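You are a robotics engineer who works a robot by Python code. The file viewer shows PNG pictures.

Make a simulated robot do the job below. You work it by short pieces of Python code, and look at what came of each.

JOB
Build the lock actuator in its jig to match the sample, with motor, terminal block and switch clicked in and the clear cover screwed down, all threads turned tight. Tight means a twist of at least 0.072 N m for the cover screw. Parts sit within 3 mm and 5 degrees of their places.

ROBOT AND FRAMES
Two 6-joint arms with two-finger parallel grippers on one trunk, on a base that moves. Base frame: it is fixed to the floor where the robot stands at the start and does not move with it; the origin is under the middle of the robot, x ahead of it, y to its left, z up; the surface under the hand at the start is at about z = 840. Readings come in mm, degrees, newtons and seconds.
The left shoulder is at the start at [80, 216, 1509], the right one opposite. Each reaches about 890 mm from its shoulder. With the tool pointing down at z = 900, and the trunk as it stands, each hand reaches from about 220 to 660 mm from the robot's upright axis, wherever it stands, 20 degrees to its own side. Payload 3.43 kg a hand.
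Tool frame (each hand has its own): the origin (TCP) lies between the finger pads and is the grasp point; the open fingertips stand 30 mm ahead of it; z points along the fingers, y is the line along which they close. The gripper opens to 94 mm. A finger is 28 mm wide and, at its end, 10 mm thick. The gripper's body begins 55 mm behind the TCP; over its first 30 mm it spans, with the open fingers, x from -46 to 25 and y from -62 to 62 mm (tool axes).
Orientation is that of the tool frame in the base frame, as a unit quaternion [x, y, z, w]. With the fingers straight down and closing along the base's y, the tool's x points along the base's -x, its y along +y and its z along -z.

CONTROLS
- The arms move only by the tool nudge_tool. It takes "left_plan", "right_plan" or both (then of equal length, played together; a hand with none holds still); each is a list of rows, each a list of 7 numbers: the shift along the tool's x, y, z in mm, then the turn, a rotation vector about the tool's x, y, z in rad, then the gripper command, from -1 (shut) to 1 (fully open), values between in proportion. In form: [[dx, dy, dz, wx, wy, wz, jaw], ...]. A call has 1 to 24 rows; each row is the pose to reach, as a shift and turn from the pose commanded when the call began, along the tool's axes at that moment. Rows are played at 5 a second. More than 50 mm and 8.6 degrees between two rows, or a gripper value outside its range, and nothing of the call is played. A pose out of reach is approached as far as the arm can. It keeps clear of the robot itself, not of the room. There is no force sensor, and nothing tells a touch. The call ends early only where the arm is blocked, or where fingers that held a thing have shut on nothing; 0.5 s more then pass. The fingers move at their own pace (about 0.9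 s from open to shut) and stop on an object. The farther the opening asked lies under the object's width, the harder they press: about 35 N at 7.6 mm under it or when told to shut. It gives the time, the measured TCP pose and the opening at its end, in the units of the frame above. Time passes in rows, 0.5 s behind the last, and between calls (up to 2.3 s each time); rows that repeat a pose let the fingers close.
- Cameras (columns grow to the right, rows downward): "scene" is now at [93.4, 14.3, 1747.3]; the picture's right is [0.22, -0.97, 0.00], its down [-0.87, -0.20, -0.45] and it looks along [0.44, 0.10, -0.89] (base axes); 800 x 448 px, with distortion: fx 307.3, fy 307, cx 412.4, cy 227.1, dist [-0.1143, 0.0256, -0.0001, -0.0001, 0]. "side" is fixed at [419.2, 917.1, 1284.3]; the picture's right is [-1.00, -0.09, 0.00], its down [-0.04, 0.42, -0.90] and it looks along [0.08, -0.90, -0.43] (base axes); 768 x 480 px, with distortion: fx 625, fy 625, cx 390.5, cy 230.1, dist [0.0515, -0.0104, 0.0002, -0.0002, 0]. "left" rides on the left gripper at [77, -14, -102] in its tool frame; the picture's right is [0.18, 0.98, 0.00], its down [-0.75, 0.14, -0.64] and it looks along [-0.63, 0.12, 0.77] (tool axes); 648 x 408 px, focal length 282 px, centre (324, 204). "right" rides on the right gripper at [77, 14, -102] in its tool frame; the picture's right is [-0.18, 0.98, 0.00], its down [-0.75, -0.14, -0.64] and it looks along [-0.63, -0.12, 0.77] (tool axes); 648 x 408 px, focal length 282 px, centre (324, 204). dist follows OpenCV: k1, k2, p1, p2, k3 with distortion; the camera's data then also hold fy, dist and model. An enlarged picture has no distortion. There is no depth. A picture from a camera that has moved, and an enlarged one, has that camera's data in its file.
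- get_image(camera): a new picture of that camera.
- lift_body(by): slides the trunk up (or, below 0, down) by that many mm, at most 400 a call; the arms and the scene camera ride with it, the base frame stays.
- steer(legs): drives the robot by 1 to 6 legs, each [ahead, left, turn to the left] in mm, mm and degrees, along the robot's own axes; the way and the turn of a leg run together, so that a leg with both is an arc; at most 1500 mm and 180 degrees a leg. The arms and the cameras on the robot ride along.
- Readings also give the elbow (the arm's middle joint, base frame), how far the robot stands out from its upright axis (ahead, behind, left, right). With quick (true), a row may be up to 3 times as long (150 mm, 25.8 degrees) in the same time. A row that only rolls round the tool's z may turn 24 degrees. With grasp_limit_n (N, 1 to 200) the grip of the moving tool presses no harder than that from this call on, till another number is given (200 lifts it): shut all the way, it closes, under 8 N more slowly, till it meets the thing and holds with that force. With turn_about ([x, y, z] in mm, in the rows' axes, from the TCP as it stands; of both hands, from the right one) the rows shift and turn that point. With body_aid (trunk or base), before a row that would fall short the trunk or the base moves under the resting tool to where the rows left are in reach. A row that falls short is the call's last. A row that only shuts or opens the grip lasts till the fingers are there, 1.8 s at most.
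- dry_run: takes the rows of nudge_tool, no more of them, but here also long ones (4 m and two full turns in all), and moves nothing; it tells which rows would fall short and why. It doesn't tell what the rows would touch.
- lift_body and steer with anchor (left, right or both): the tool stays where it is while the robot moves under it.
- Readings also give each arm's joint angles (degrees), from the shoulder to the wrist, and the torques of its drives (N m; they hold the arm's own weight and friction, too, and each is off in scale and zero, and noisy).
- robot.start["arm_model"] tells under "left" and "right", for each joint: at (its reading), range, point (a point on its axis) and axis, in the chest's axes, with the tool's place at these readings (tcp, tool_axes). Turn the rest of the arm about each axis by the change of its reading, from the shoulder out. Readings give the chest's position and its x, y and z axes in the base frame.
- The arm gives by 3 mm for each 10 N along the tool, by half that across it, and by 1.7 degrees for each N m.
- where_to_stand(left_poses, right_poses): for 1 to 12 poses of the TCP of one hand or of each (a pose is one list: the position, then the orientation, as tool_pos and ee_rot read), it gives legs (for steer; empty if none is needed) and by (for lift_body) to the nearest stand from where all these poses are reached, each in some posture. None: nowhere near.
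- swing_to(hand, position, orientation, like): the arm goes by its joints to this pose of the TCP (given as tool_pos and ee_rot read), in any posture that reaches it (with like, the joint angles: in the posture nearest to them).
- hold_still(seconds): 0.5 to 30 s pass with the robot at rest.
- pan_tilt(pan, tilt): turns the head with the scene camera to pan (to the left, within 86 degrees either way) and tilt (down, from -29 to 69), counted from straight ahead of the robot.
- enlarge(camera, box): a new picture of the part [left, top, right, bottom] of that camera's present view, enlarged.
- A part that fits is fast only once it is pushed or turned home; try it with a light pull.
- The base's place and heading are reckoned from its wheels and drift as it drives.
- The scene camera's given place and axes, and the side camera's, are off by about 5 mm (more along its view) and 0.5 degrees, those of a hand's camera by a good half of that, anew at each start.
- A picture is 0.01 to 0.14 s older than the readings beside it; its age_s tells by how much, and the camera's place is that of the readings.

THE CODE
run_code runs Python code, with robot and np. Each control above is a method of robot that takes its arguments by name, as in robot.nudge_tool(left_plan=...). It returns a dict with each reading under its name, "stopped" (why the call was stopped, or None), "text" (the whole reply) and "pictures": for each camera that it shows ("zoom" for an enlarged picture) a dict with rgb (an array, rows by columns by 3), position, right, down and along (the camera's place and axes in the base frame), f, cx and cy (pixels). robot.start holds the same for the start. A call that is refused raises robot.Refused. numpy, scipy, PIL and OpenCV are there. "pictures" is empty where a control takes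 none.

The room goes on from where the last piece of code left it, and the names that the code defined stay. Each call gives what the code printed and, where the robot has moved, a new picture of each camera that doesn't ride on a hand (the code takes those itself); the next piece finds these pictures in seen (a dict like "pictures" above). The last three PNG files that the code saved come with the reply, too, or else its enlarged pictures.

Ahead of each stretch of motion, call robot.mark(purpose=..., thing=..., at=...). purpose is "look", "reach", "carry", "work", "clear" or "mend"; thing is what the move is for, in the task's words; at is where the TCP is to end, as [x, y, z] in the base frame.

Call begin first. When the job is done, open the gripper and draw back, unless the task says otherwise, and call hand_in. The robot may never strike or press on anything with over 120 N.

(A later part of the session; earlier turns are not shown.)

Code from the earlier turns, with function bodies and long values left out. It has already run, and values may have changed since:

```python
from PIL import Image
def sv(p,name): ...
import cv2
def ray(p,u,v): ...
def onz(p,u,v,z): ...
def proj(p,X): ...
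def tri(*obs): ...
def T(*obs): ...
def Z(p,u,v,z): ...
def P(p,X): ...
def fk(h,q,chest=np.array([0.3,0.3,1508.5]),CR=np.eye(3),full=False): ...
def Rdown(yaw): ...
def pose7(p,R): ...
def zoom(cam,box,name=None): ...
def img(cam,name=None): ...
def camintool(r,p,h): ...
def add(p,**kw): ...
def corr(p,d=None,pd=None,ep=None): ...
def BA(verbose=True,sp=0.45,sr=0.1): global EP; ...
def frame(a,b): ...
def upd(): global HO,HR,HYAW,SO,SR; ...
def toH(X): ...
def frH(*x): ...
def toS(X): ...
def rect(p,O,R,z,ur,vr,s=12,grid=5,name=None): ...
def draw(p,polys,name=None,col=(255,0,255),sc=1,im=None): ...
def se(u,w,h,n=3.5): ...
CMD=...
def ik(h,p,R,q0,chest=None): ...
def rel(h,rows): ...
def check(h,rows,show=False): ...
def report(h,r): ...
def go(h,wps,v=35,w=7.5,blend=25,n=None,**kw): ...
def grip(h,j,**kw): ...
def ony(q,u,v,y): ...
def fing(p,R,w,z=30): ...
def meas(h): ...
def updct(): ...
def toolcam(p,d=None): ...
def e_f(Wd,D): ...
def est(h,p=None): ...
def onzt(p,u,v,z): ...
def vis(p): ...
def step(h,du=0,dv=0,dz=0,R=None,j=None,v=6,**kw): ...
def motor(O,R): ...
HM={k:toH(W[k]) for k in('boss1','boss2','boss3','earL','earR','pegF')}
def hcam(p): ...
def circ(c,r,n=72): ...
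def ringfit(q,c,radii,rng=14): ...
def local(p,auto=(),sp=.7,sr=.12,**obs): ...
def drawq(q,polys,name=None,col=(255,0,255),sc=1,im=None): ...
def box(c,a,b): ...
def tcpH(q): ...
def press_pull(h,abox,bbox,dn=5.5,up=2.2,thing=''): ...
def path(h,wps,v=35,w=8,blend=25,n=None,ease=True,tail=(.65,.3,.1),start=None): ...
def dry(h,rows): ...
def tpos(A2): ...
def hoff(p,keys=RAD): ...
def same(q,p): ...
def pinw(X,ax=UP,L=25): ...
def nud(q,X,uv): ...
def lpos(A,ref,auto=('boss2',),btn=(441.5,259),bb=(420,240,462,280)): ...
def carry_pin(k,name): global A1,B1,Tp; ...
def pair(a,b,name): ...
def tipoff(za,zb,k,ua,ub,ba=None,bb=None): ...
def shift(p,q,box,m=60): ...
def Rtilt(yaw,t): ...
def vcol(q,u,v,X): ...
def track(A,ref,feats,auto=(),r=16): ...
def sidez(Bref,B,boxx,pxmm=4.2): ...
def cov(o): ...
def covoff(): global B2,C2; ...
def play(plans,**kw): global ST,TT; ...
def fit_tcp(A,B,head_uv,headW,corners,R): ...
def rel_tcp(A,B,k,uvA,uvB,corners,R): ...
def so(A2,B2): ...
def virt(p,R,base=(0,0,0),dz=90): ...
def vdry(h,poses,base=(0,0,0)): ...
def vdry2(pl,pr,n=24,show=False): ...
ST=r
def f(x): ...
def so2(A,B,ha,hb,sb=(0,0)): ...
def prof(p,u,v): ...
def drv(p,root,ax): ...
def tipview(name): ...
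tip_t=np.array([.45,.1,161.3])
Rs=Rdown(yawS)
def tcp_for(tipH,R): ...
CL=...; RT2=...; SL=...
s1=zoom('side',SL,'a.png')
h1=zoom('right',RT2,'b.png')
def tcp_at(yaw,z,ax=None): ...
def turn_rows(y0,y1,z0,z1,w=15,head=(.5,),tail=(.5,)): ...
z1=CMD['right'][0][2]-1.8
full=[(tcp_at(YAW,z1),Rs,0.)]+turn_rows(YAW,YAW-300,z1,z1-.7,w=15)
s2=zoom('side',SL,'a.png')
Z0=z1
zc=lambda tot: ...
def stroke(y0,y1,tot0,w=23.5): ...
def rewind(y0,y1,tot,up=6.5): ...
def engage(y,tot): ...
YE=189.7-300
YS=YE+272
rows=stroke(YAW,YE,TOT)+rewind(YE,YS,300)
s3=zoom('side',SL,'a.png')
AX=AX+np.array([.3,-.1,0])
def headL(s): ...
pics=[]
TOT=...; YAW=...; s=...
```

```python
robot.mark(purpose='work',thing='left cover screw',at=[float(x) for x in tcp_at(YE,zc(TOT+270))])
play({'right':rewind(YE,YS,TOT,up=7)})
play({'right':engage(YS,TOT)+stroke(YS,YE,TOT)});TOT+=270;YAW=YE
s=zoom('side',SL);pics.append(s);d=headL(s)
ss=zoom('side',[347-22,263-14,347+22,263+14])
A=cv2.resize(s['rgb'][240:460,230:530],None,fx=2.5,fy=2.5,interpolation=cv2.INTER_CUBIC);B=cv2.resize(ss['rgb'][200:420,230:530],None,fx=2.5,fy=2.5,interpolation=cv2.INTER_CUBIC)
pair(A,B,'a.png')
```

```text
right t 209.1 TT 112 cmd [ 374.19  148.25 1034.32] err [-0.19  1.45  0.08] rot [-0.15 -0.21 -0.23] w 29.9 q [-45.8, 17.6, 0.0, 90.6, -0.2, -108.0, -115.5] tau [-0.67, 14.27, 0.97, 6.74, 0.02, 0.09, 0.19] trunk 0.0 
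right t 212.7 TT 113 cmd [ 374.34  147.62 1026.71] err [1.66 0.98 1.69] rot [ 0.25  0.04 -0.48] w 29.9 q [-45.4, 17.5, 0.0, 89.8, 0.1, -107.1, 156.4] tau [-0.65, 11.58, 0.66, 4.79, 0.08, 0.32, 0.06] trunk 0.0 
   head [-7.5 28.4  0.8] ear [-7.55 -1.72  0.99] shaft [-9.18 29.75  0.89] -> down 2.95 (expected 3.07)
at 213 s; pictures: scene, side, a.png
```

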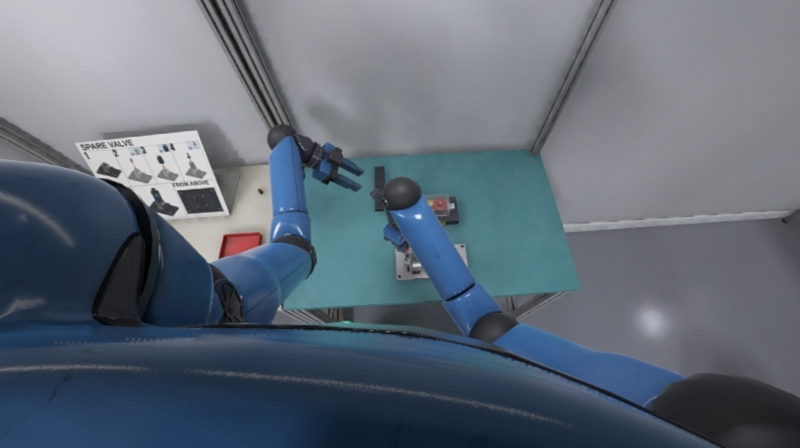

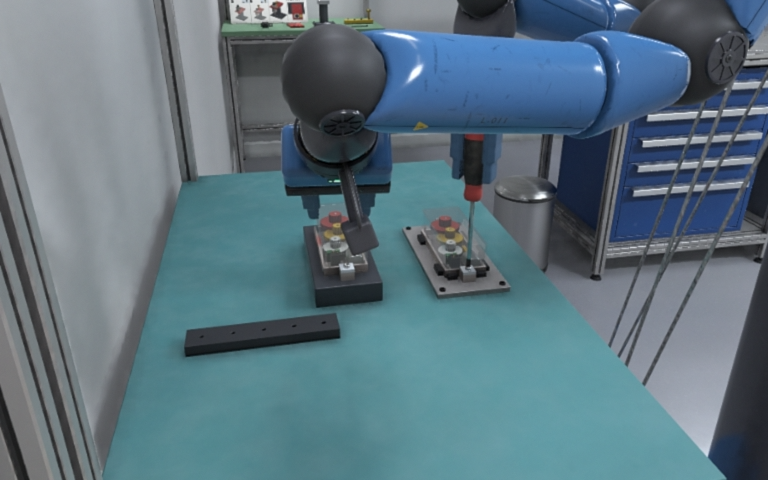

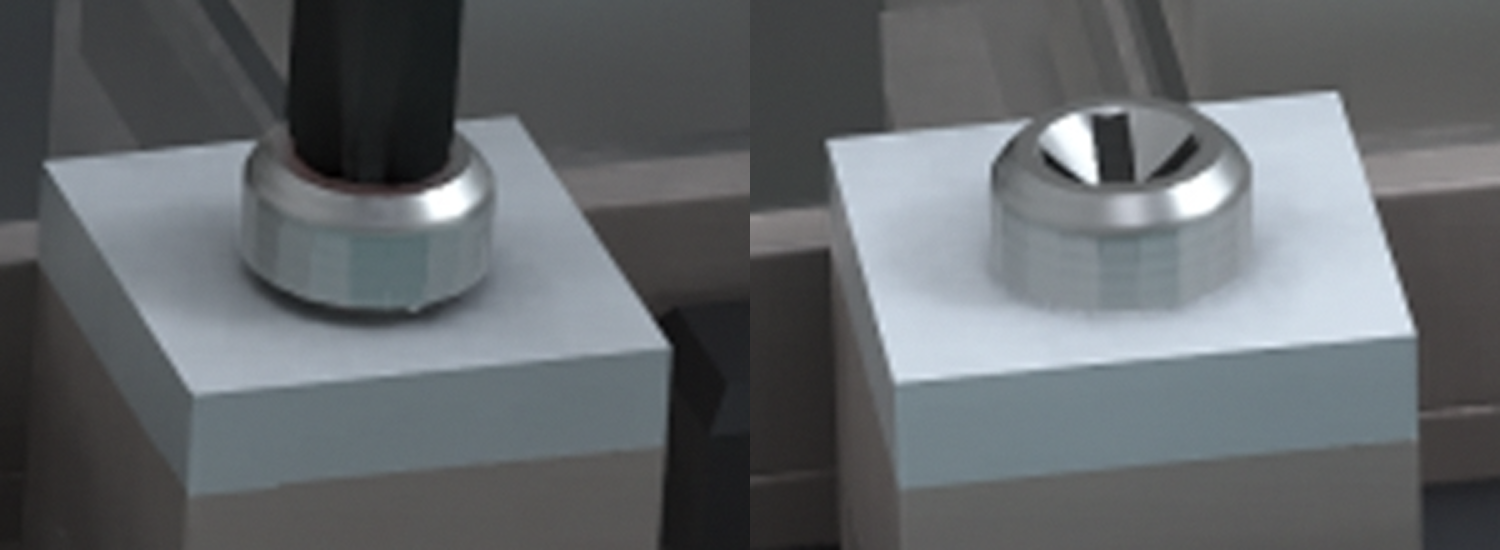

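```python
r=robot.get_image(camera='side');print([k for k in r]);
for i in range(4): print(robot.get_image(camera='side').get('right_joint torques'))
robot.mark(purpose='work',thing='left cover screw',at=[float(x) for x in tcp_at(YE,zc(TOT+270))])
play({'right':rewind(YE,YS,TOT,up=7)})
h5=zoom('right',RT2,'b.png')
rows=engage(YS,TOT)+turn_rows(YS,YS-227,zc(TOT),zc(TOT+225)-1.5,w=23.5,tail=(.6,.3))
play({'right':rows});TOT+=225;YAW=YS-227
s=zoom('side',SL);pics.append(s);d=headL(s)
def cmpL(s):
    A=cv2.resize(s['rgb'][240:460,230:530],None,fx=2.5,fy=2.5,interpolation=cv2.INTER_CUBIC);pair(A,B,'a.png')
cmpL(s);h6=zoom('right',RT2,'c.png')
```

```text
['stopped', 'text', 'taken', 'pictures']
None
None
None
None
right t 216.3 TT 114 cmd [ 374.19  148.25 1033.72] err [ 0.61 -0.45 -0.52] rot [ 0.15  0.21 -0.12] w 29.9 q [-45.4, 17.6, 0.0, 90.5, 0.2, -108.1, -115.8] tau [-0.09, 15.02, 0.84, 5.9, 0.06, 0.21, 0.13] trunk 0.0 
right t 219.6 TT 115 cmd [ 374.69  147.56 1024.72] err [ 0.41 -0.46  2.58] rot [-0.19  0.12  0.05] w 29.9 q [-45.6, 17.8, 0.0, 89.3, -0.1, -107.3, 111.0] tau [-0.98, 12.16, 1.7, 4.22, 0.06, 0.4, 0.19] trunk 0.0 
   head [-2.33 32.55  0.83] ear [-1.29 -2.7   0.99] shaft [-4.86 33.91  0.83] -> down 3.46 (expected 3.57)
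at 220 s; pictures: scene, side, b.png, a.png, c.png
```

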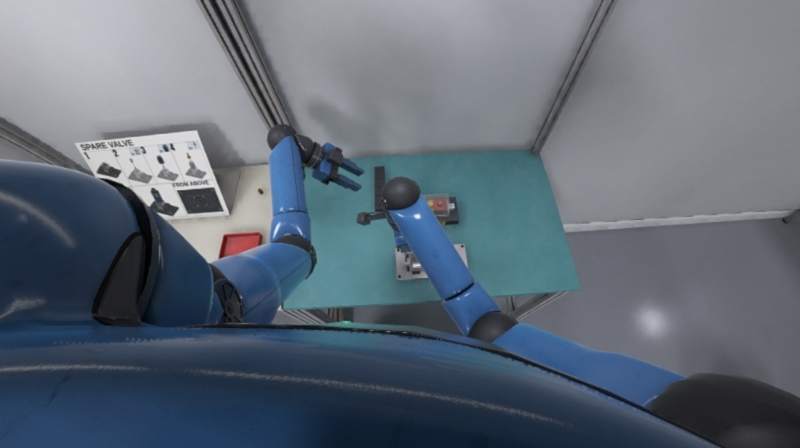

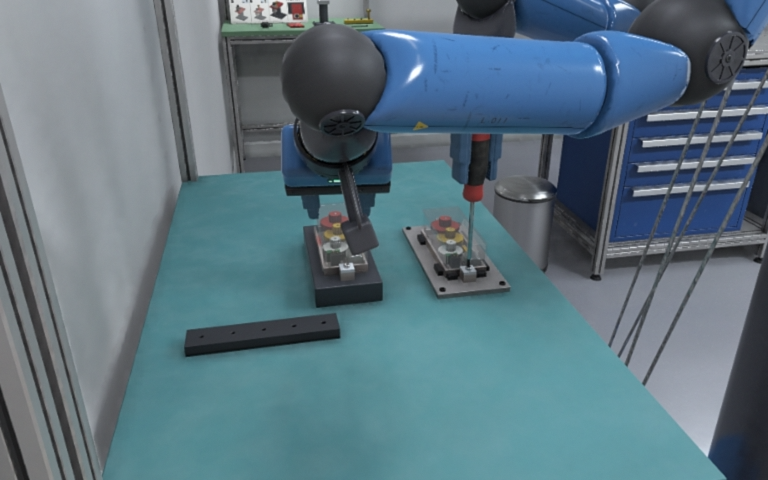

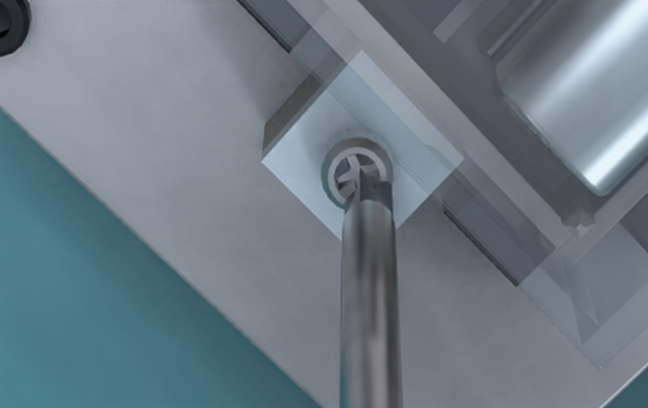

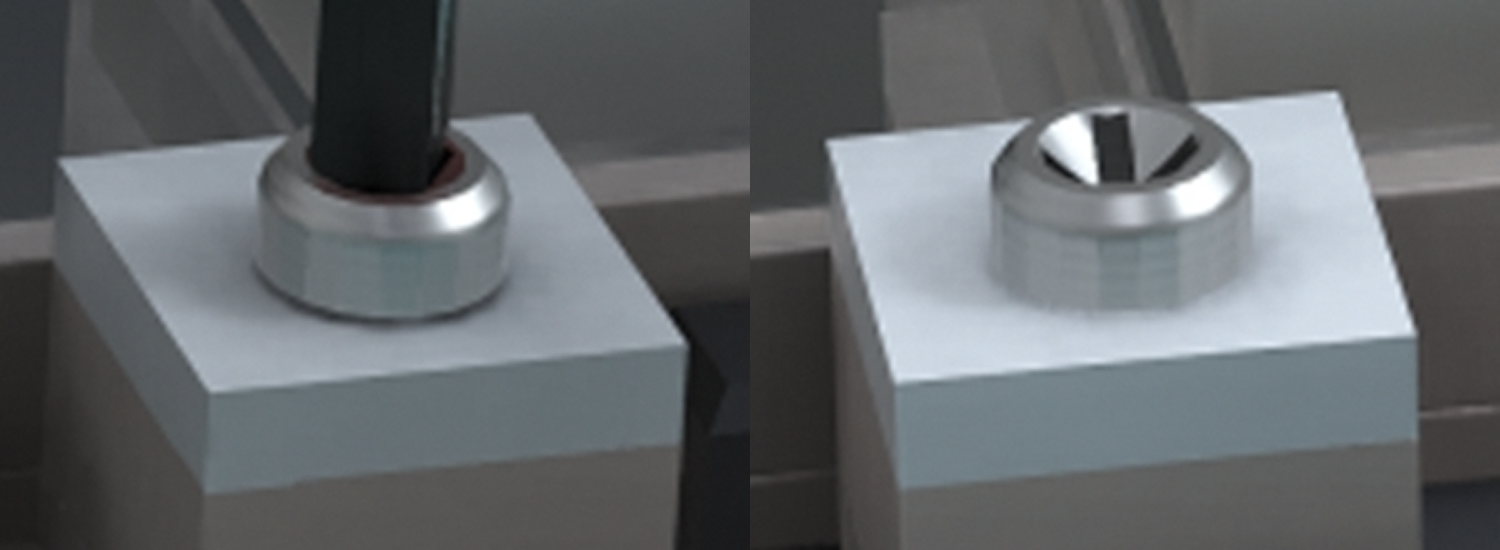

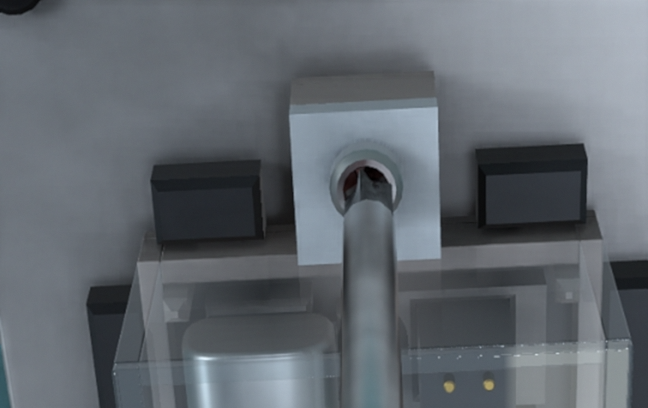

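```python
def more(deg,pre=1.5,w=15):
    global TOT,YAW
    rows=turn_rows(YAW,YAW-deg,CMD['right'][0][2],zc(TOT+deg)-pre,w=w,head=(.6,),tail=(.5,))
    play({'right':rows});TOT+=deg;YAW-=deg
    return ST['right_joint torques'][6]
more(45)
s=zoom('side',SL);pics.append(s);d=headL(s);cmpL(s);h7=zoom('right',RT2,'c.png')
```

```text
right t 220.8 TT 116 cmd [ 374.34  147.62 1024.62] err [-0.24  0.58  3.08] rot [-0.12 -0.22 -0.22] w 29.9 q [-45.7, 17.4, 0.0, 89.8, -0.1, -107.1, 156.4] tau [-1.76, 11.04, 0.96, 4.17, 0.31, 0.43, 0.19] trunk 0.0 
   head [-2.38 33.83  0.84] ear [-1.22 -2.52  0.99] shaft [-3.19 34.58  0.89] -> down 3.56 (expected 3.67)
at 221 s; pictures: scene, side, a.png, c.png
```

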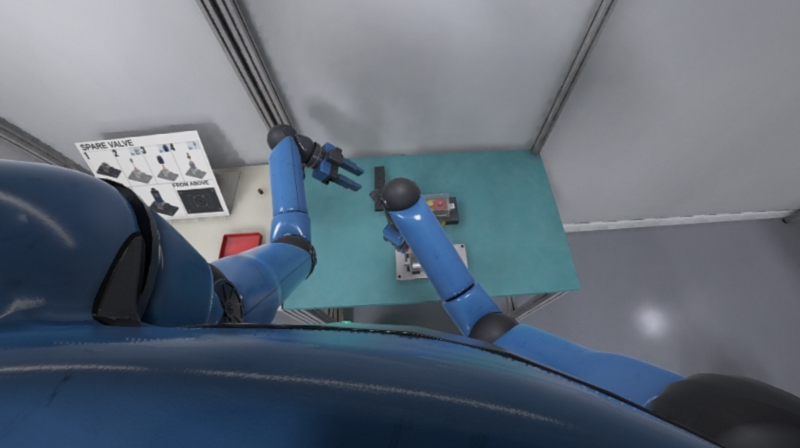

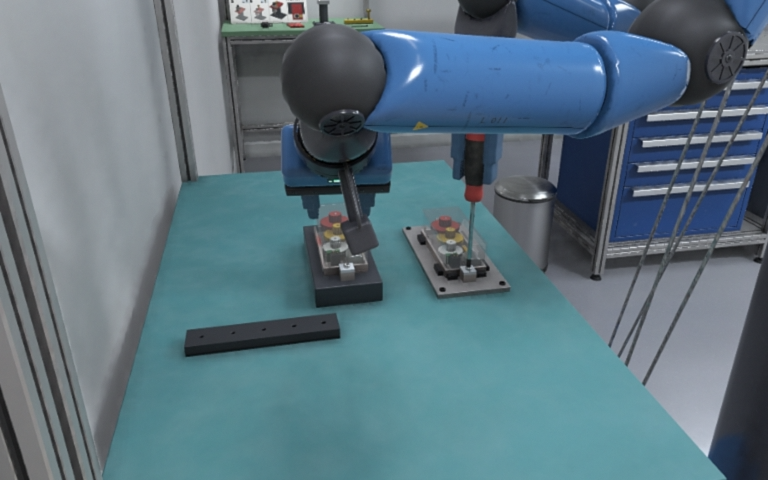

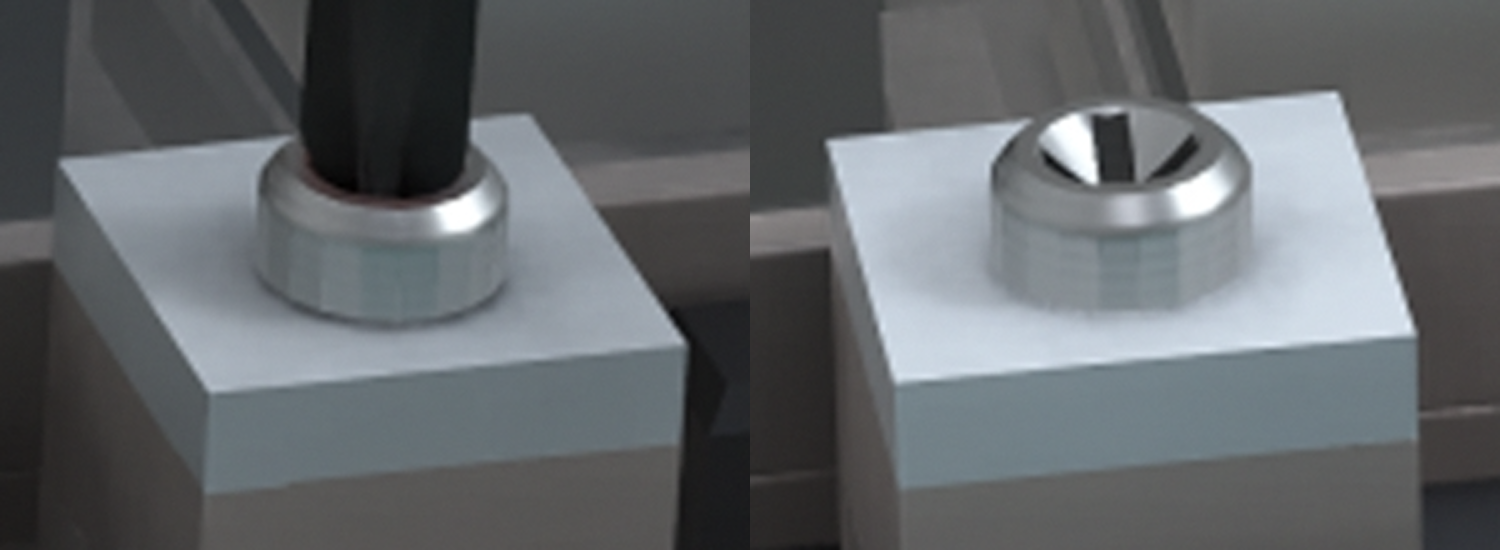

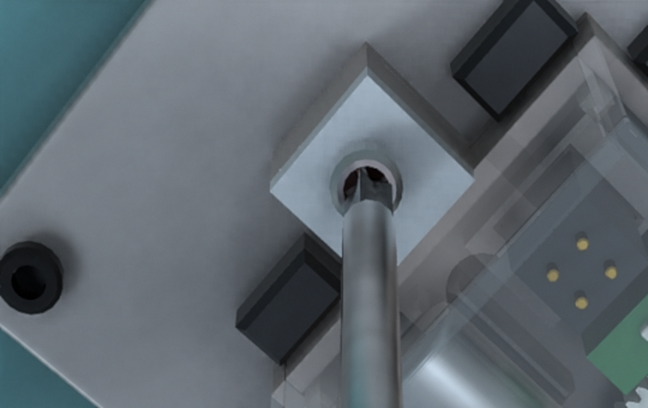

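```python
robot.mark(purpose='work',thing='left cover screw',at=[float(x) for x in tcp_at(YE,zc(TOT+150))])
tip_t=np.array([.45,.35,161.3]);AX=AX+np.array([.1,.25,0])
play({'right':rewind(YE,YS,TOT,up=7)})
h5=zoom('right',RT2,'b.png')
rows=engage(YS,TOT)+turn_rows(YS,YS-62,zc(TOT),zc(TOT+60)-2,w=20,tail=(.5,))
play({'right':rows});TOT+=60;YAW=YS-62
HS=[]
for k in range(7):
    s=zoom('side',SL);pics.append(s);d=headL(s);HS.append(zoom('right',RT2))
    t=ST['right_joint torques'][6];print('TOT',TOT,'tau7',t)
    if t>.3 or d<TOT*.8/360-.2: break
    more(25,pre=2)
cmpL(s);sv(HS[-1],'c.png')
```

```text
right t 224.3 TT 117 cmd [ 374.37  148.74 1033.12] err [-0.47  0.46 -0.02] rot [-0.02 -0.11  0.24] w 29.9 q [-45.7, 17.7, 0.0, 90.4, -0.1, -107.9, -116.0] tau [0.27, 14.04, 1.15, 5.78, 0.12, 0.16, 0.27] trunk 0.0 
right t 226.3 TT 118 cmd [ 374.96  148.76 1023.98] err [0.54 0.04 3.52] rot [-0.07 -0.09 -0.13] w 29.9 q [-45.7, 17.7, 0.0, 89.3, -0.1, -107.1, -53.6] tau [-0.33, 11.8, 1.07, 4.47, 0.41, 0.66, 0.17] trunk 0.0 
   head [-2.86 36.37  0.88] ear [-1.55 -2.22  0.99] shaft [-3.95 38.89  0.93] -> down 3.78 (expected 3.80)
TOT 1710.0 tau7 0.17
right t 227.2 TT 119 cmd [ 375.15  148.6  1023.93] err [ 0.65 -0.7   2.57] rot [-0.09 -0.07 -0.23] w 29.9 q [-45.6, 17.8, 0.0, 89.1, -0.1, -107.1, -28.6] tau [-0.98, 11.83, 0.82, 4.29, 0.05, 0.34, 0.26] trunk 0.0 
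   head [-3.07 36.85  0.88] ear [-1.7  -2.09  0.99] shaft [-5.54 39.15  0.88] -> down 3.82 (expected 3.86)
TOT 1735.0 tau7 0.26
right t 228.2 TT 120 cmd [ 375.25  148.38 1023.87] err [ 0.55 -0.78  2.63] rot [-0.1  -0.05 -0.26] w 29.9 q [-45.6, 17.8, 0.0, 89.3, -0.1, -107.1, -3.6] tau [-0.47, 11.5, 0.89, 4.41, 0.31, 0.33, 0.18] trunk 0.0 
   head [-2.97 37.43  0.89] ear [-1.9  -2.03  0.99] shaft [-5.86 39.17  0.87] -> down 3.87 (expected 3.91)
TOT 1760.0 tau7 0.18
right t 229.2 TT 121 cmd [ 375.24  148.13 1023.82] err [ 0.66 -0.53  2.58] rot [-0.25  0.06  0.01] w 29.9 q [-45.5, 17.9, 0.0, 89.1, -0.1, -107.2, 21.0] tau [-0.15, 11.35, 1.37, 4.73, 0.5, 0.67, 0.28] trunk 0.0 
   head [-3.35 37.95  0.9 ] ear [-2.01 -1.77  0.99] shaft [-5.25 39.7   0.84] -> down 3.89 (expected 3.97)
TOT 1785.0 tau7 0.28
right t 230.3 TT 122 cmd [ 375.14  147.91 1023.76] err [0.06 0.29 3.54] rot [-0.12 -0.23 -0.16] w 29.9 q [-45.7, 17.6, 0.0, 89.4, -0.3, -107.1, 46.4] tau [-0.52, 10.64, 1.18, 3.16, 0.16, 0.48, 0.29] trunk 0.0 
   head [-3.94 38.71  0.89] ear [-2.34 -1.16  0.99] shaft [-4.52 40.13  0.89] -> down 3.91 (expected 4.02)
TOT 1810.0 tau7 0.29
right t 231.2 TT 123 cmd [ 374.95  147.75 1023.71] err [0.05 0.15 3.59] rot [-0.16 -0.2   0.23] w 29.9 q [-45.7, 17.5, 0.0, 89.6, -0.2, -107.0, 71.0] tau [-1.04, 10.0, 0.97, 3.81, 0.23, 0.14, 0.39] trunk 0.0 
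   head [-5.06 39.04  0.88] ear [-3.92 -0.29  0.99] shaft [-5.84 40.42  0.88] -> down 3.86 (expected 4.08)
TOT 1835.0 tau7 0.39
at 231 s; pictures: scene, side, b.png, a.png, c.png
```

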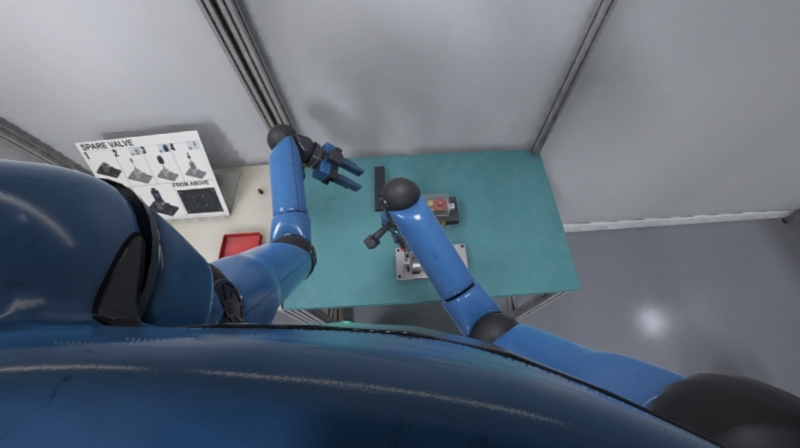

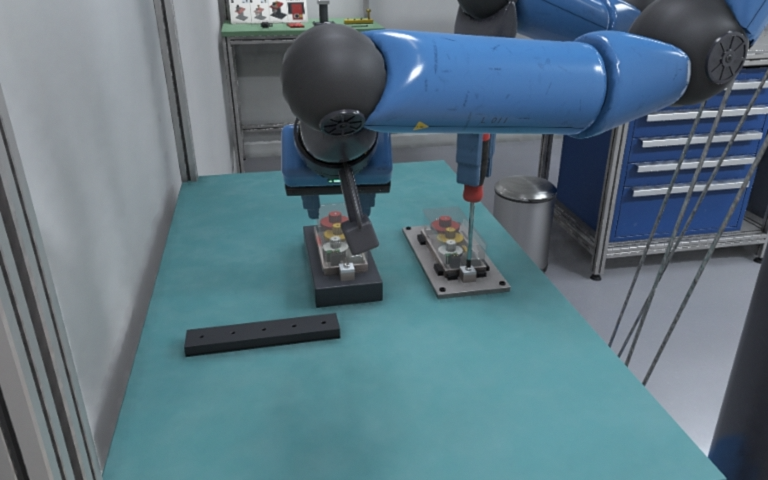

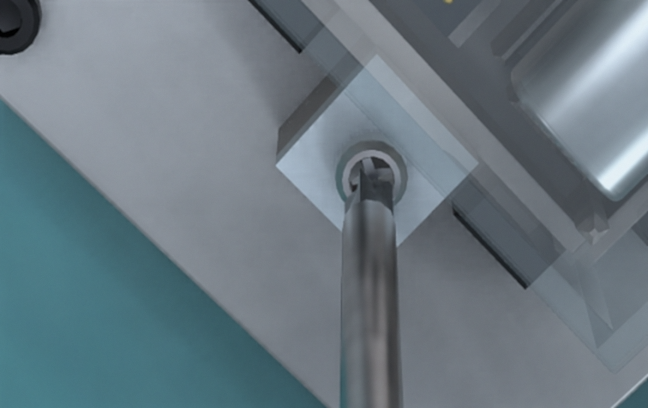

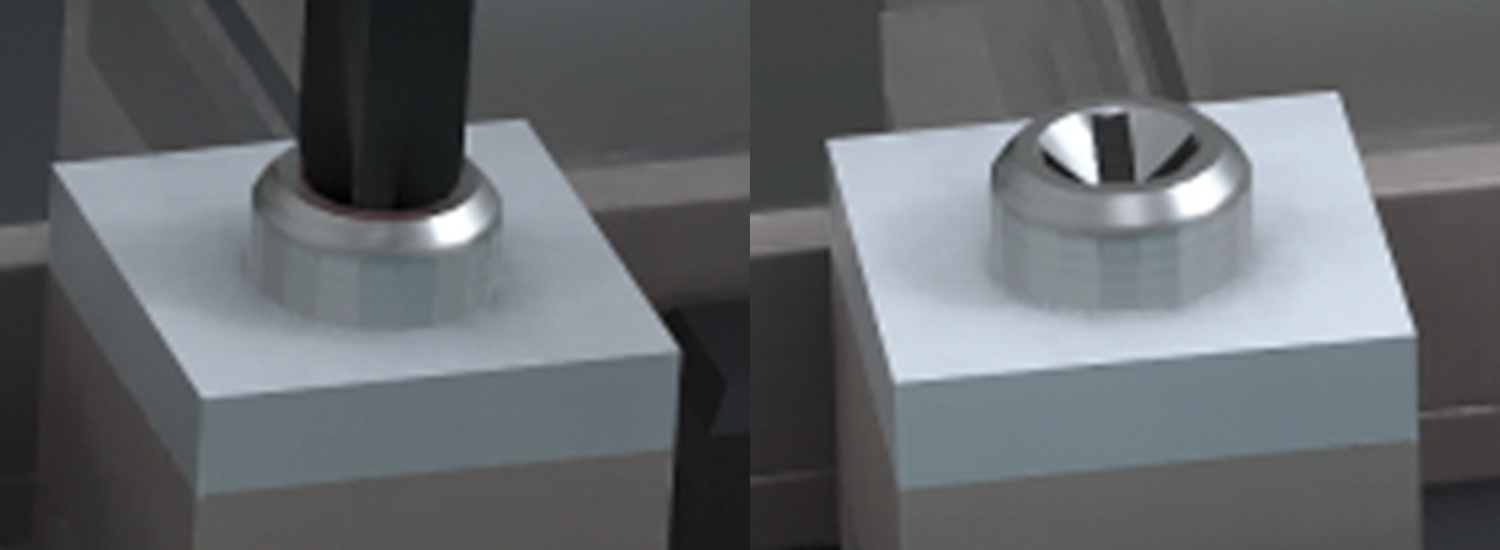

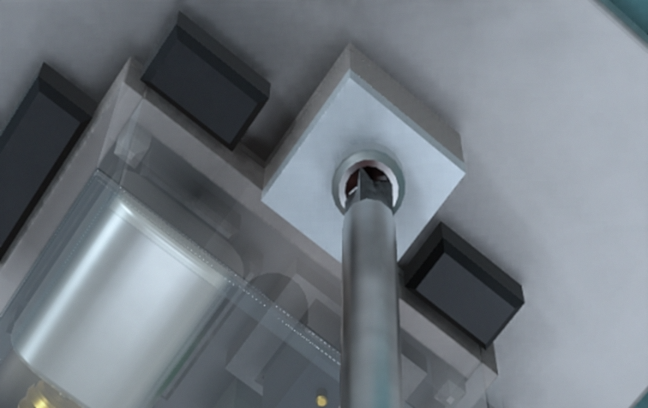

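```python
r=robot.dry_run(right_plan=[[0,0,0,0,0,0.01,-1]]);print([k for k in r])
ts=[]
for i in range(3):
    r=robot.hold_still(seconds=.5);ST=r;ts.append(r['right_joint torques']);print(r['t'],ts[-1],r['right_joint angles'][6])
HS.append(zoom('right',RT2))
tiles=[cv2.resize(p['rgb'][135:235,320:420],None,fx=3.6,fy=3.6,interpolation=cv2.INTER_CUBIC) for p in [h1]+HS]
Image.fromarray(np.vstack([np.hstack(tiles[:4]),np.hstack(tiles[4:8])])).save('a.png')
tiles=[cv2.resize(p['rgb'][270:390,320:440],None,fx=3,fy=3,interpolation=cv2.INTER_CUBIC) for p in pics[-7:]+[zoom('side',SL)]]
Image.fromarray(np.vstack([np.hstack(tiles[:4]),np.hstack(tiles[4:8])])).save('b.png')
```

```text
['stopped', 'text', 'every row is in reach', 'pictures']
231.7 [0.09, 9.74, 0.81, 4.0, 0.21, 0.32, 0.33] 71.1
232.2 [-0.62, 10.62, 1.01, 3.58, 0.27, 0.24, 0.2] 71.1
232.7 [-0.98, 10.04, 1.07, 3.57, 0.27, 0.31, 0.3] 71.1
at 233 s; pictures: scene, side, a.png, b.png
```

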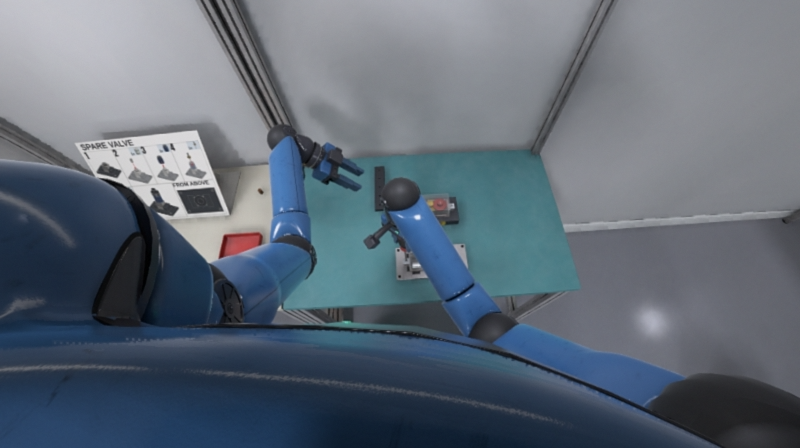

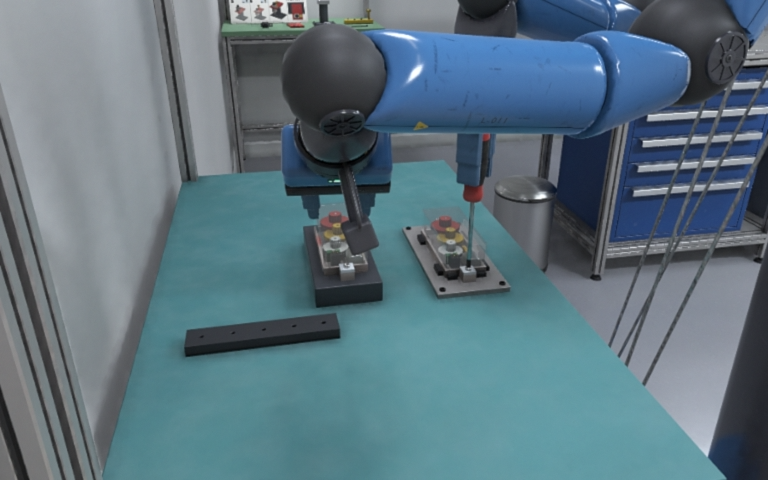

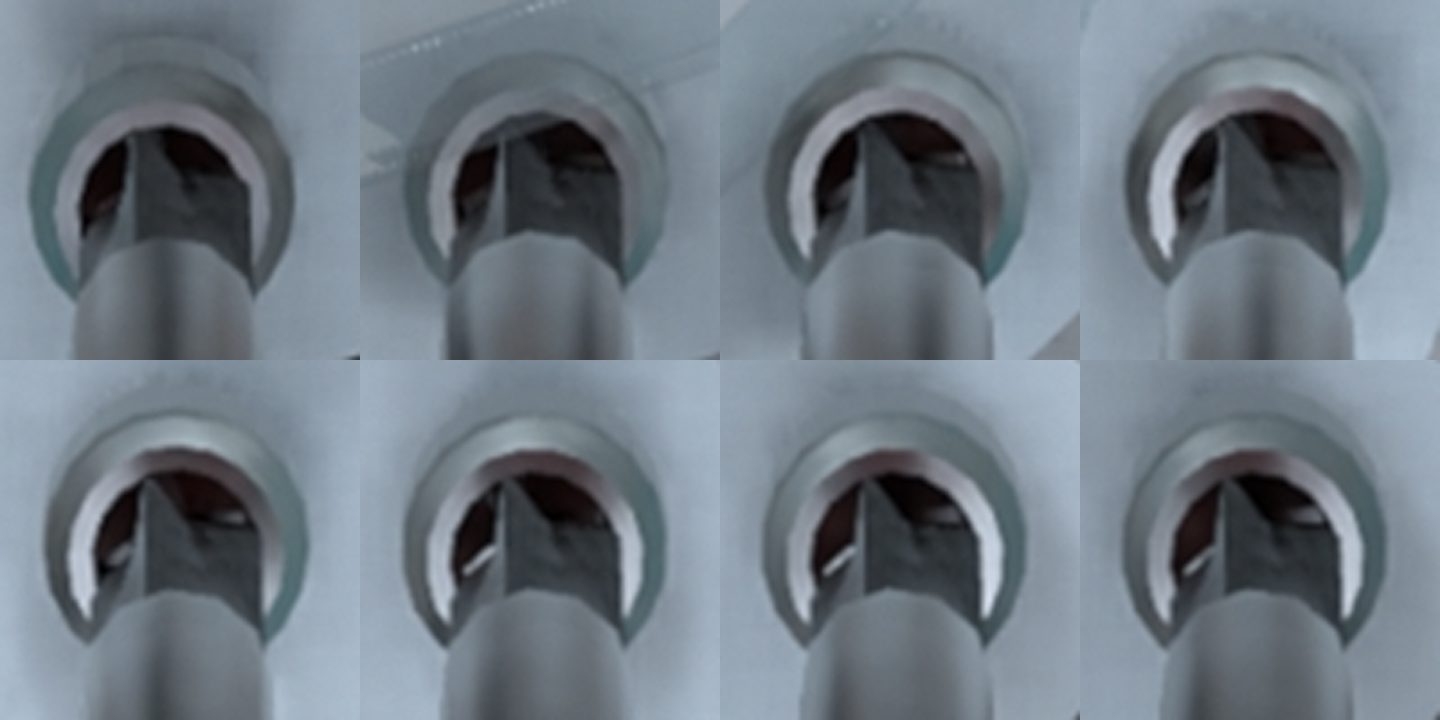

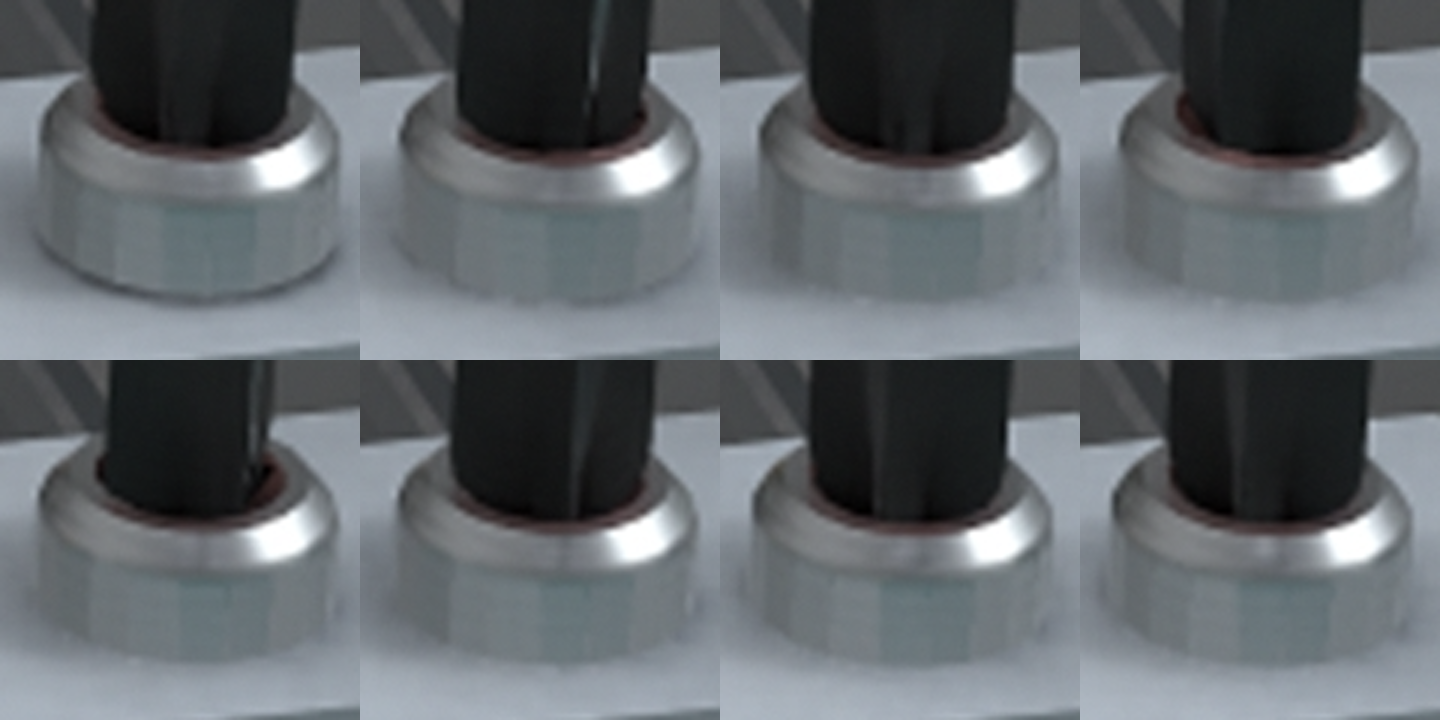

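```python
def tq(n=3):
    global ST
    ts=[ST['right_joint torques'][6]]
    for i in range(n):
        ST=robot.hold_still(seconds=.5);ts.append(ST['right_joint torques'][6])
    print('tau7',ts,'mean twist %.3f'%(np.mean(ts)-.21));return np.mean(ts)-.21
more(20,pre=2.5,w=10);tq()
s=zoom('side',SL);pics.append(s);d=headL(s);HS.append(zoom('right',RT2))
def tl():
    t1=[cv2.resize(p['rgb'][135:235,320:420],None,fx=3.6,fy=3.6,interpolation=cv2.INTER_CUBIC) for p in HS[-3:]]
    t2=[cv2.resize(p['rgb'][270:390,320:440],None,fx=3,fy=3,interpolation=cv2.INTER_CUBIC) for p in pics[-3:]]
    Image.fromarray(np.vstack([np.hstack(t1),np.hstack(t2)])).save('a.png')
tl()
```

```text
right t 233.7 TT 124 cmd [ 374.76  147.7  1023.16] err [0.54 0.3  4.14] rot [ 0.06 -0.15  0.27] w 29.9 q [-45.6, 17.6, 0.0, 89.5, -0.2, -107.0, 90.8] tau [-0.82, 10.7, 0.48, 3.45, 0.1, 0.57, 0.4] trunk 0.0 
tau7 [0.4, 0.37, 0.25, 0.31] mean twist 0.123
   head [-8.73 39.29  0.89] ear [-7.59 -0.16  0.99] shaft [-9.05 40.36  0.84] -> down 3.87 (expected 4.12)
at 235 s; pictures: scene, side, a.png
```

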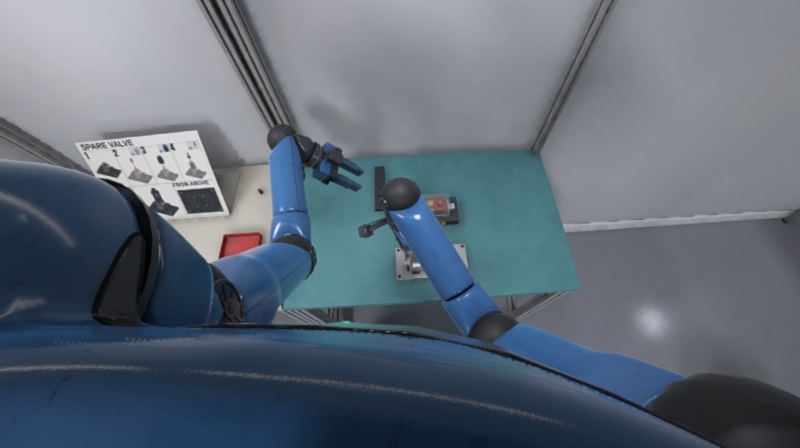

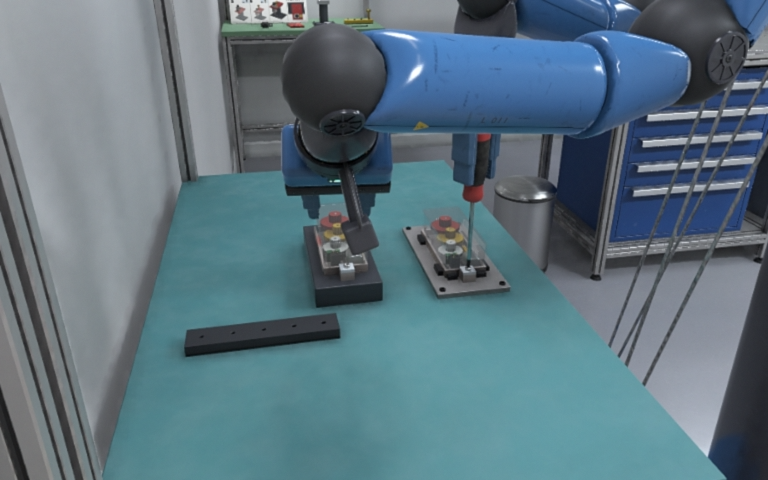

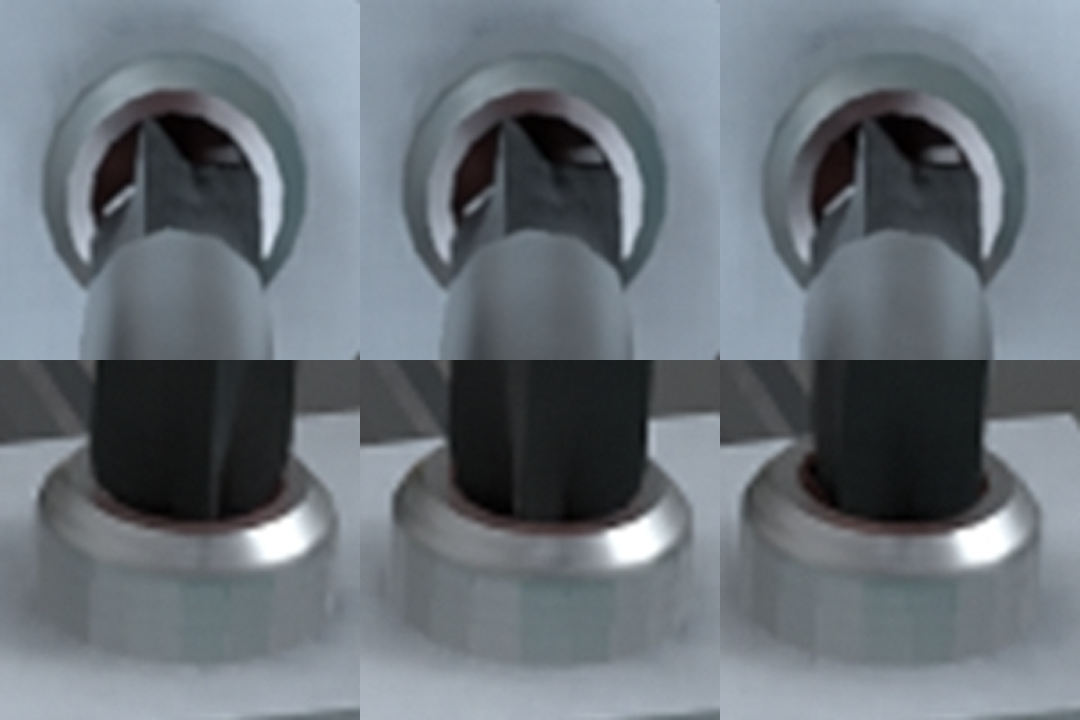

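```python
more(18,pre=2.5,w=10);tq(2)
s=zoom('side',SL);pics.append(s);d=headL(s);HS.append(zoom('right',RT2));tl()
print(YAW,TOT,HM['sL'],HM['sR'],toH(AX) if toH.__code__.co_argcount==1 else toH(*AX))
```

```text
right t 236.2 TT 125 cmd [ 374.58  147.7  1023.12] err [0.22 0.6  4.08] rot [-0.24 -0.39 -0.14] w 29.9 q [-45.8, 17.5, 0.0, 89.6, -0.3, -107.0, 109.3] tau [-1.1, 10.13, 0.66, 3.51, 0.17, 0.43, 0.22] trunk 0.0 
tau7 [0.22, 0.24, 0.24] mean twist 0.023
   head [-8.98 39.1   0.9 ] ear [-7.57 -0.3   0.99] shaft [-7.97 40.27  0.83] -> down 3.86 (expected 4.16)
-63.30000000000001 1873.0 [-79.06  -0.    11.84] [79.06 -0.   11.76] [-79.79   0.36 170.94]
at 237 s; pictures: scene, side, a.png
```

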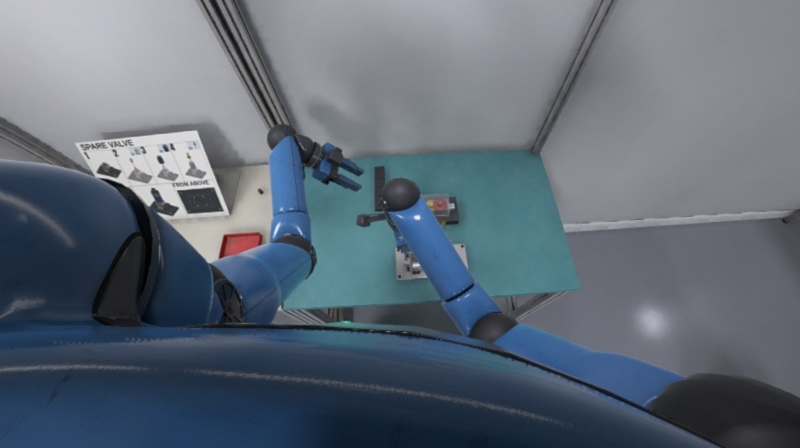

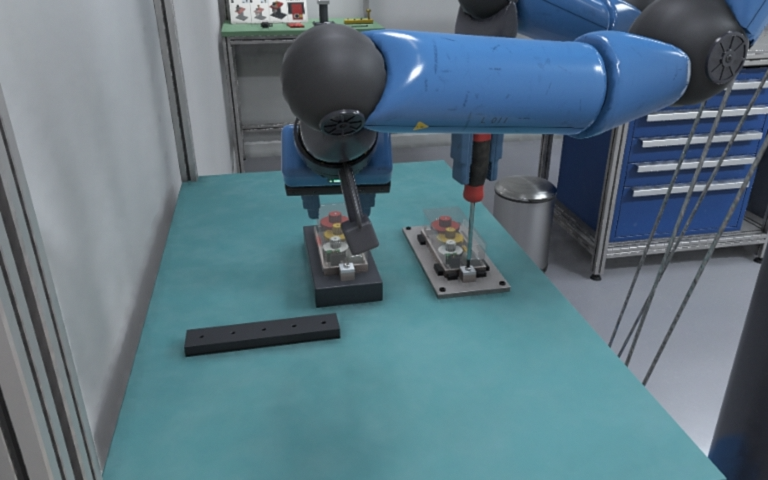

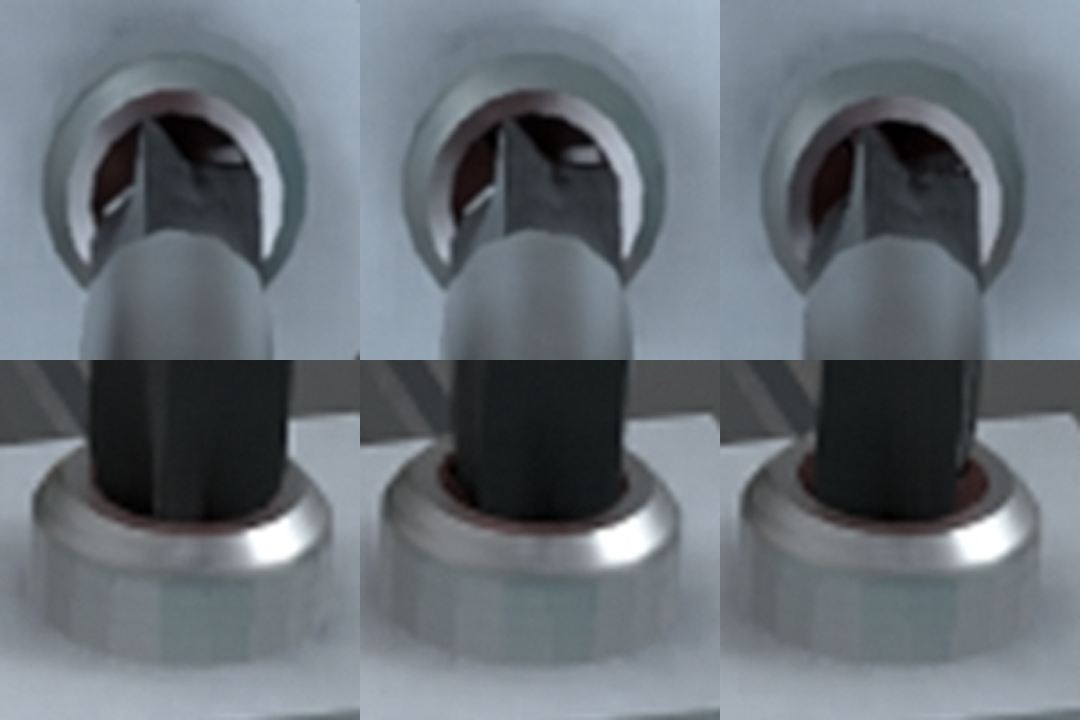

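```python
tots=[570,840,1110,1380,1605,1650,1710,1735,1760,1785,1810,1835,1855,1873]
print(len(pics))
ref=pics[8]
np.set_printoptions(precision=2,suppress=True)
for t,p in zip(tots,pics):
    hd=shift(ref,p,(328,300,440,345),30);pins=shift(ref,p,(90,85,240,180),15);mot=shift(ref,p,(440,165,575,250),15)
    ce=shift(ref,p,(295,378,510,405),15);cc=shift(ref,p,(243,292,300,330),15);jig=shift(ref,p,(600,340,720,470),15);boss=shift(ref,p,(140,335,240,385),15)
    print(t,'head',hd[:2],'pins',pins[:2],'mot',mot[:2],'earfront',ce[:2],'earcorner',cc[:2],'wall',boss[:2],'jig',jig[:2],' head-pins %.2f'%(hd[1]-pins[1]))
sv(pics[-1],'a.png');sv(pics[8],'b.png')
```

```text
14
570 head [  2.88 -25.95] pins [ 0.86 -0.21] mot [ 1.41 -0.38] earfront [2.17 0.28] earcorner [1.55 0.24] wall [-1.05 -0.02] jig [0.16 0.05]  head-pins -25.75
840 head [  0.76 -20.26] pins [-0.43 -0.19] mot [-0.12 -0.18] earfront [0.21 0.15] earcorner [-0.17  0.05] wall [-3.26 -0.04] jig [-0.1  -0.07]  head-pins -20.07
1110 head [  1.62 -14.17] pins [ 0.44 -0.09] mot [ 0.67 -0.04] earfront [ 0.72 -0.05] earcorner [ 0.64 -0.15] wall [0.05 0.02] jig [0.09 0.02]  head-pins -14.09
1380 head [-5.04 -7.84] pins [-4.6  -0.04] mot [-3.94  0.65] earfront [-5.85  0.34] earcorner [-5.44  0.14] wall [-5.25 -0.01] jig [-0.34 -0.07]  head-pins -7.81
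1605 head [ 0.51 -4.16] pins [ 0.25 -0.61] mot [-0.04 -0.85] earfront [ 0.48 -0.67] earcorner [ 0.46 -0.81] wall [-5.14 -0.04] jig [0.06 0.  ]  head-pins -3.55
1650 head [ 0.6  -3.02] pins [ 0.41 -0.5 ] mot [-0.24 -0.65] earfront [ 0.47 -0.52] earcorner [ 0.31 -0.73] wall [-4.63 -0.01] jig [ 0.05 -0.  ]  head-pins -2.53
1710 head [ 0.13 -1.13] pins [ 0.26 -0.15] mot [ 0.43 -0.25] earfront [ 0.28 -0.15] earcorner [ 0.5  -0.27] wall [-1.42 -0.05] jig [0.05 0.  ]  head-pins -0.97
1735 head [-0.13 -0.38] pins [ 0.11 -0.07] mot [ 0.23 -0.12] earfront [ 0.14 -0.01] earcorner [ 0.27 -0.11] wall [-0.93  0.01] jig [0.03 0.01]  head-pins -0.31
1760 head [ 0. -0.] pins [ 0.   -0.01] mot [-0. -0.] earfront [ 0.01 -0.  ] earcorner [-0.   -0.01] wall [-0.    0.02] jig [0. 0.]  head-pins 0.00
1785 head [-0.37  0.71] pins [-0.09  0.16] mot [-0.28  0.18] earfront [-0.1   0.25] earcorner [-0.19  0.27] wall [1.17 0.03] jig [-0.02 -0.03]  head-pins 0.55
1810 head [-0.44  1.24] pins [-0.1   0.34] mot [-0.88  0.33] earfront [-0.36  0.86] earcorner [-0.11  0.69] wall [2.73 0.  ] jig [-0.02 -0.03]  head-pins 0.90
1835 head [-1.95  2.1 ] pins [-1.09  0.77] mot [-1.63  1.09] earfront [-2.02  1.76] earcorner [-1.84  1.2 ] wall [5.17 0.09] jig [-0.27 -0.07]  head-pins 1.33
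1855 head [-5.72  2.11] pins [-3.98  0.63] mot [-3.41  1.77] earfront [-5.71  1.78] earcorner [-5.07  1.38] wall [0.68 0.04] jig [-0.35 -0.06]  head-pins 1.48
1873 head [-6.15  1.8 ] pins [-4.44  0.38] mot [-4.48  1.24] earfront [-5.75  1.64] earcorner [-4.99  1.17] wall [-1.71  0.07] jig [-0.34 -0.1 ]  head-pins 1.42
at 237 s; pictures: a.png, b.png
```

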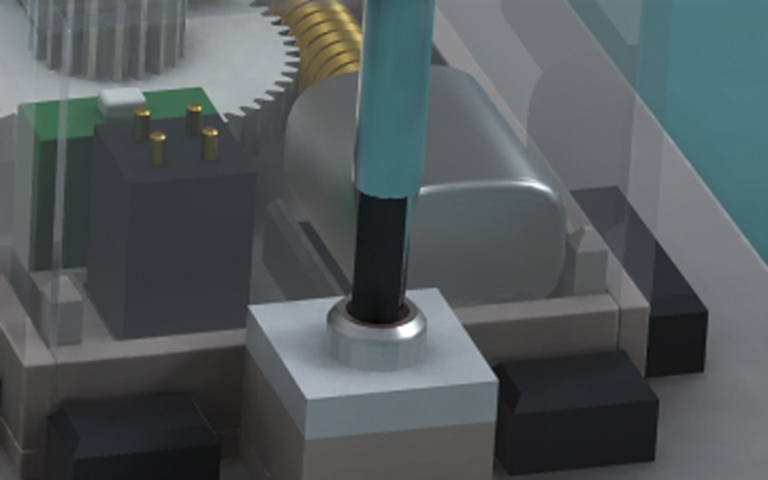

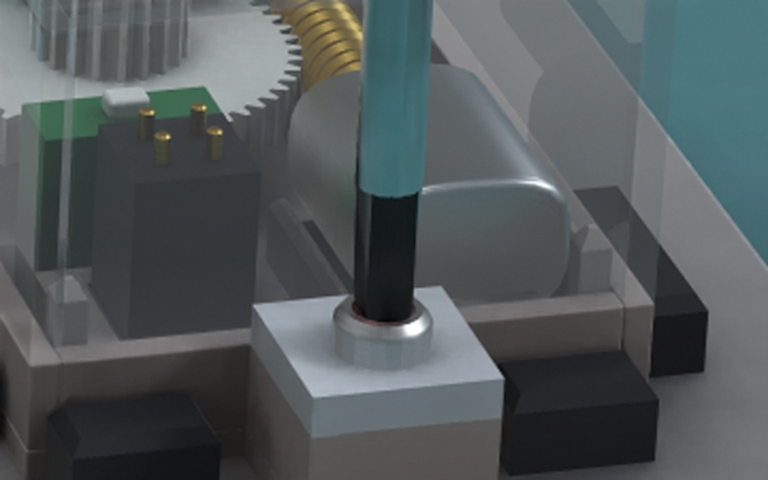

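```python
more(3,pre=2.5,w=.8);tq(3)
s=zoom('side',SL);pics.append(s);d=headL(s);HS.append(zoom('right',RT2));tl()
```

```text
right t 238.3 TT 126 cmd [ 374.55  147.71 1023.12] err [0.55 0.99 4.08] rot [-0.03 -0.25  1.21] w 30.1 q [-45.6, 17.6, 0.0, 89.4, -0.1, -106.9, 111.0] tau [0.22, 8.92, 1.24, 3.39, -0.09, 0.44, 0.66] trunk 0.0 
tau7 [0.66, 0.68, 0.71, 0.84] mean twist 0.512
   head [-9.2  39.15  0.9 ] ear [-7.76 -0.2   1.  ] shaft [-8.74 40.52  0.83] -> down 3.86 (expected 4.17)
at 240 s; pictures: scene, side, a.png
```

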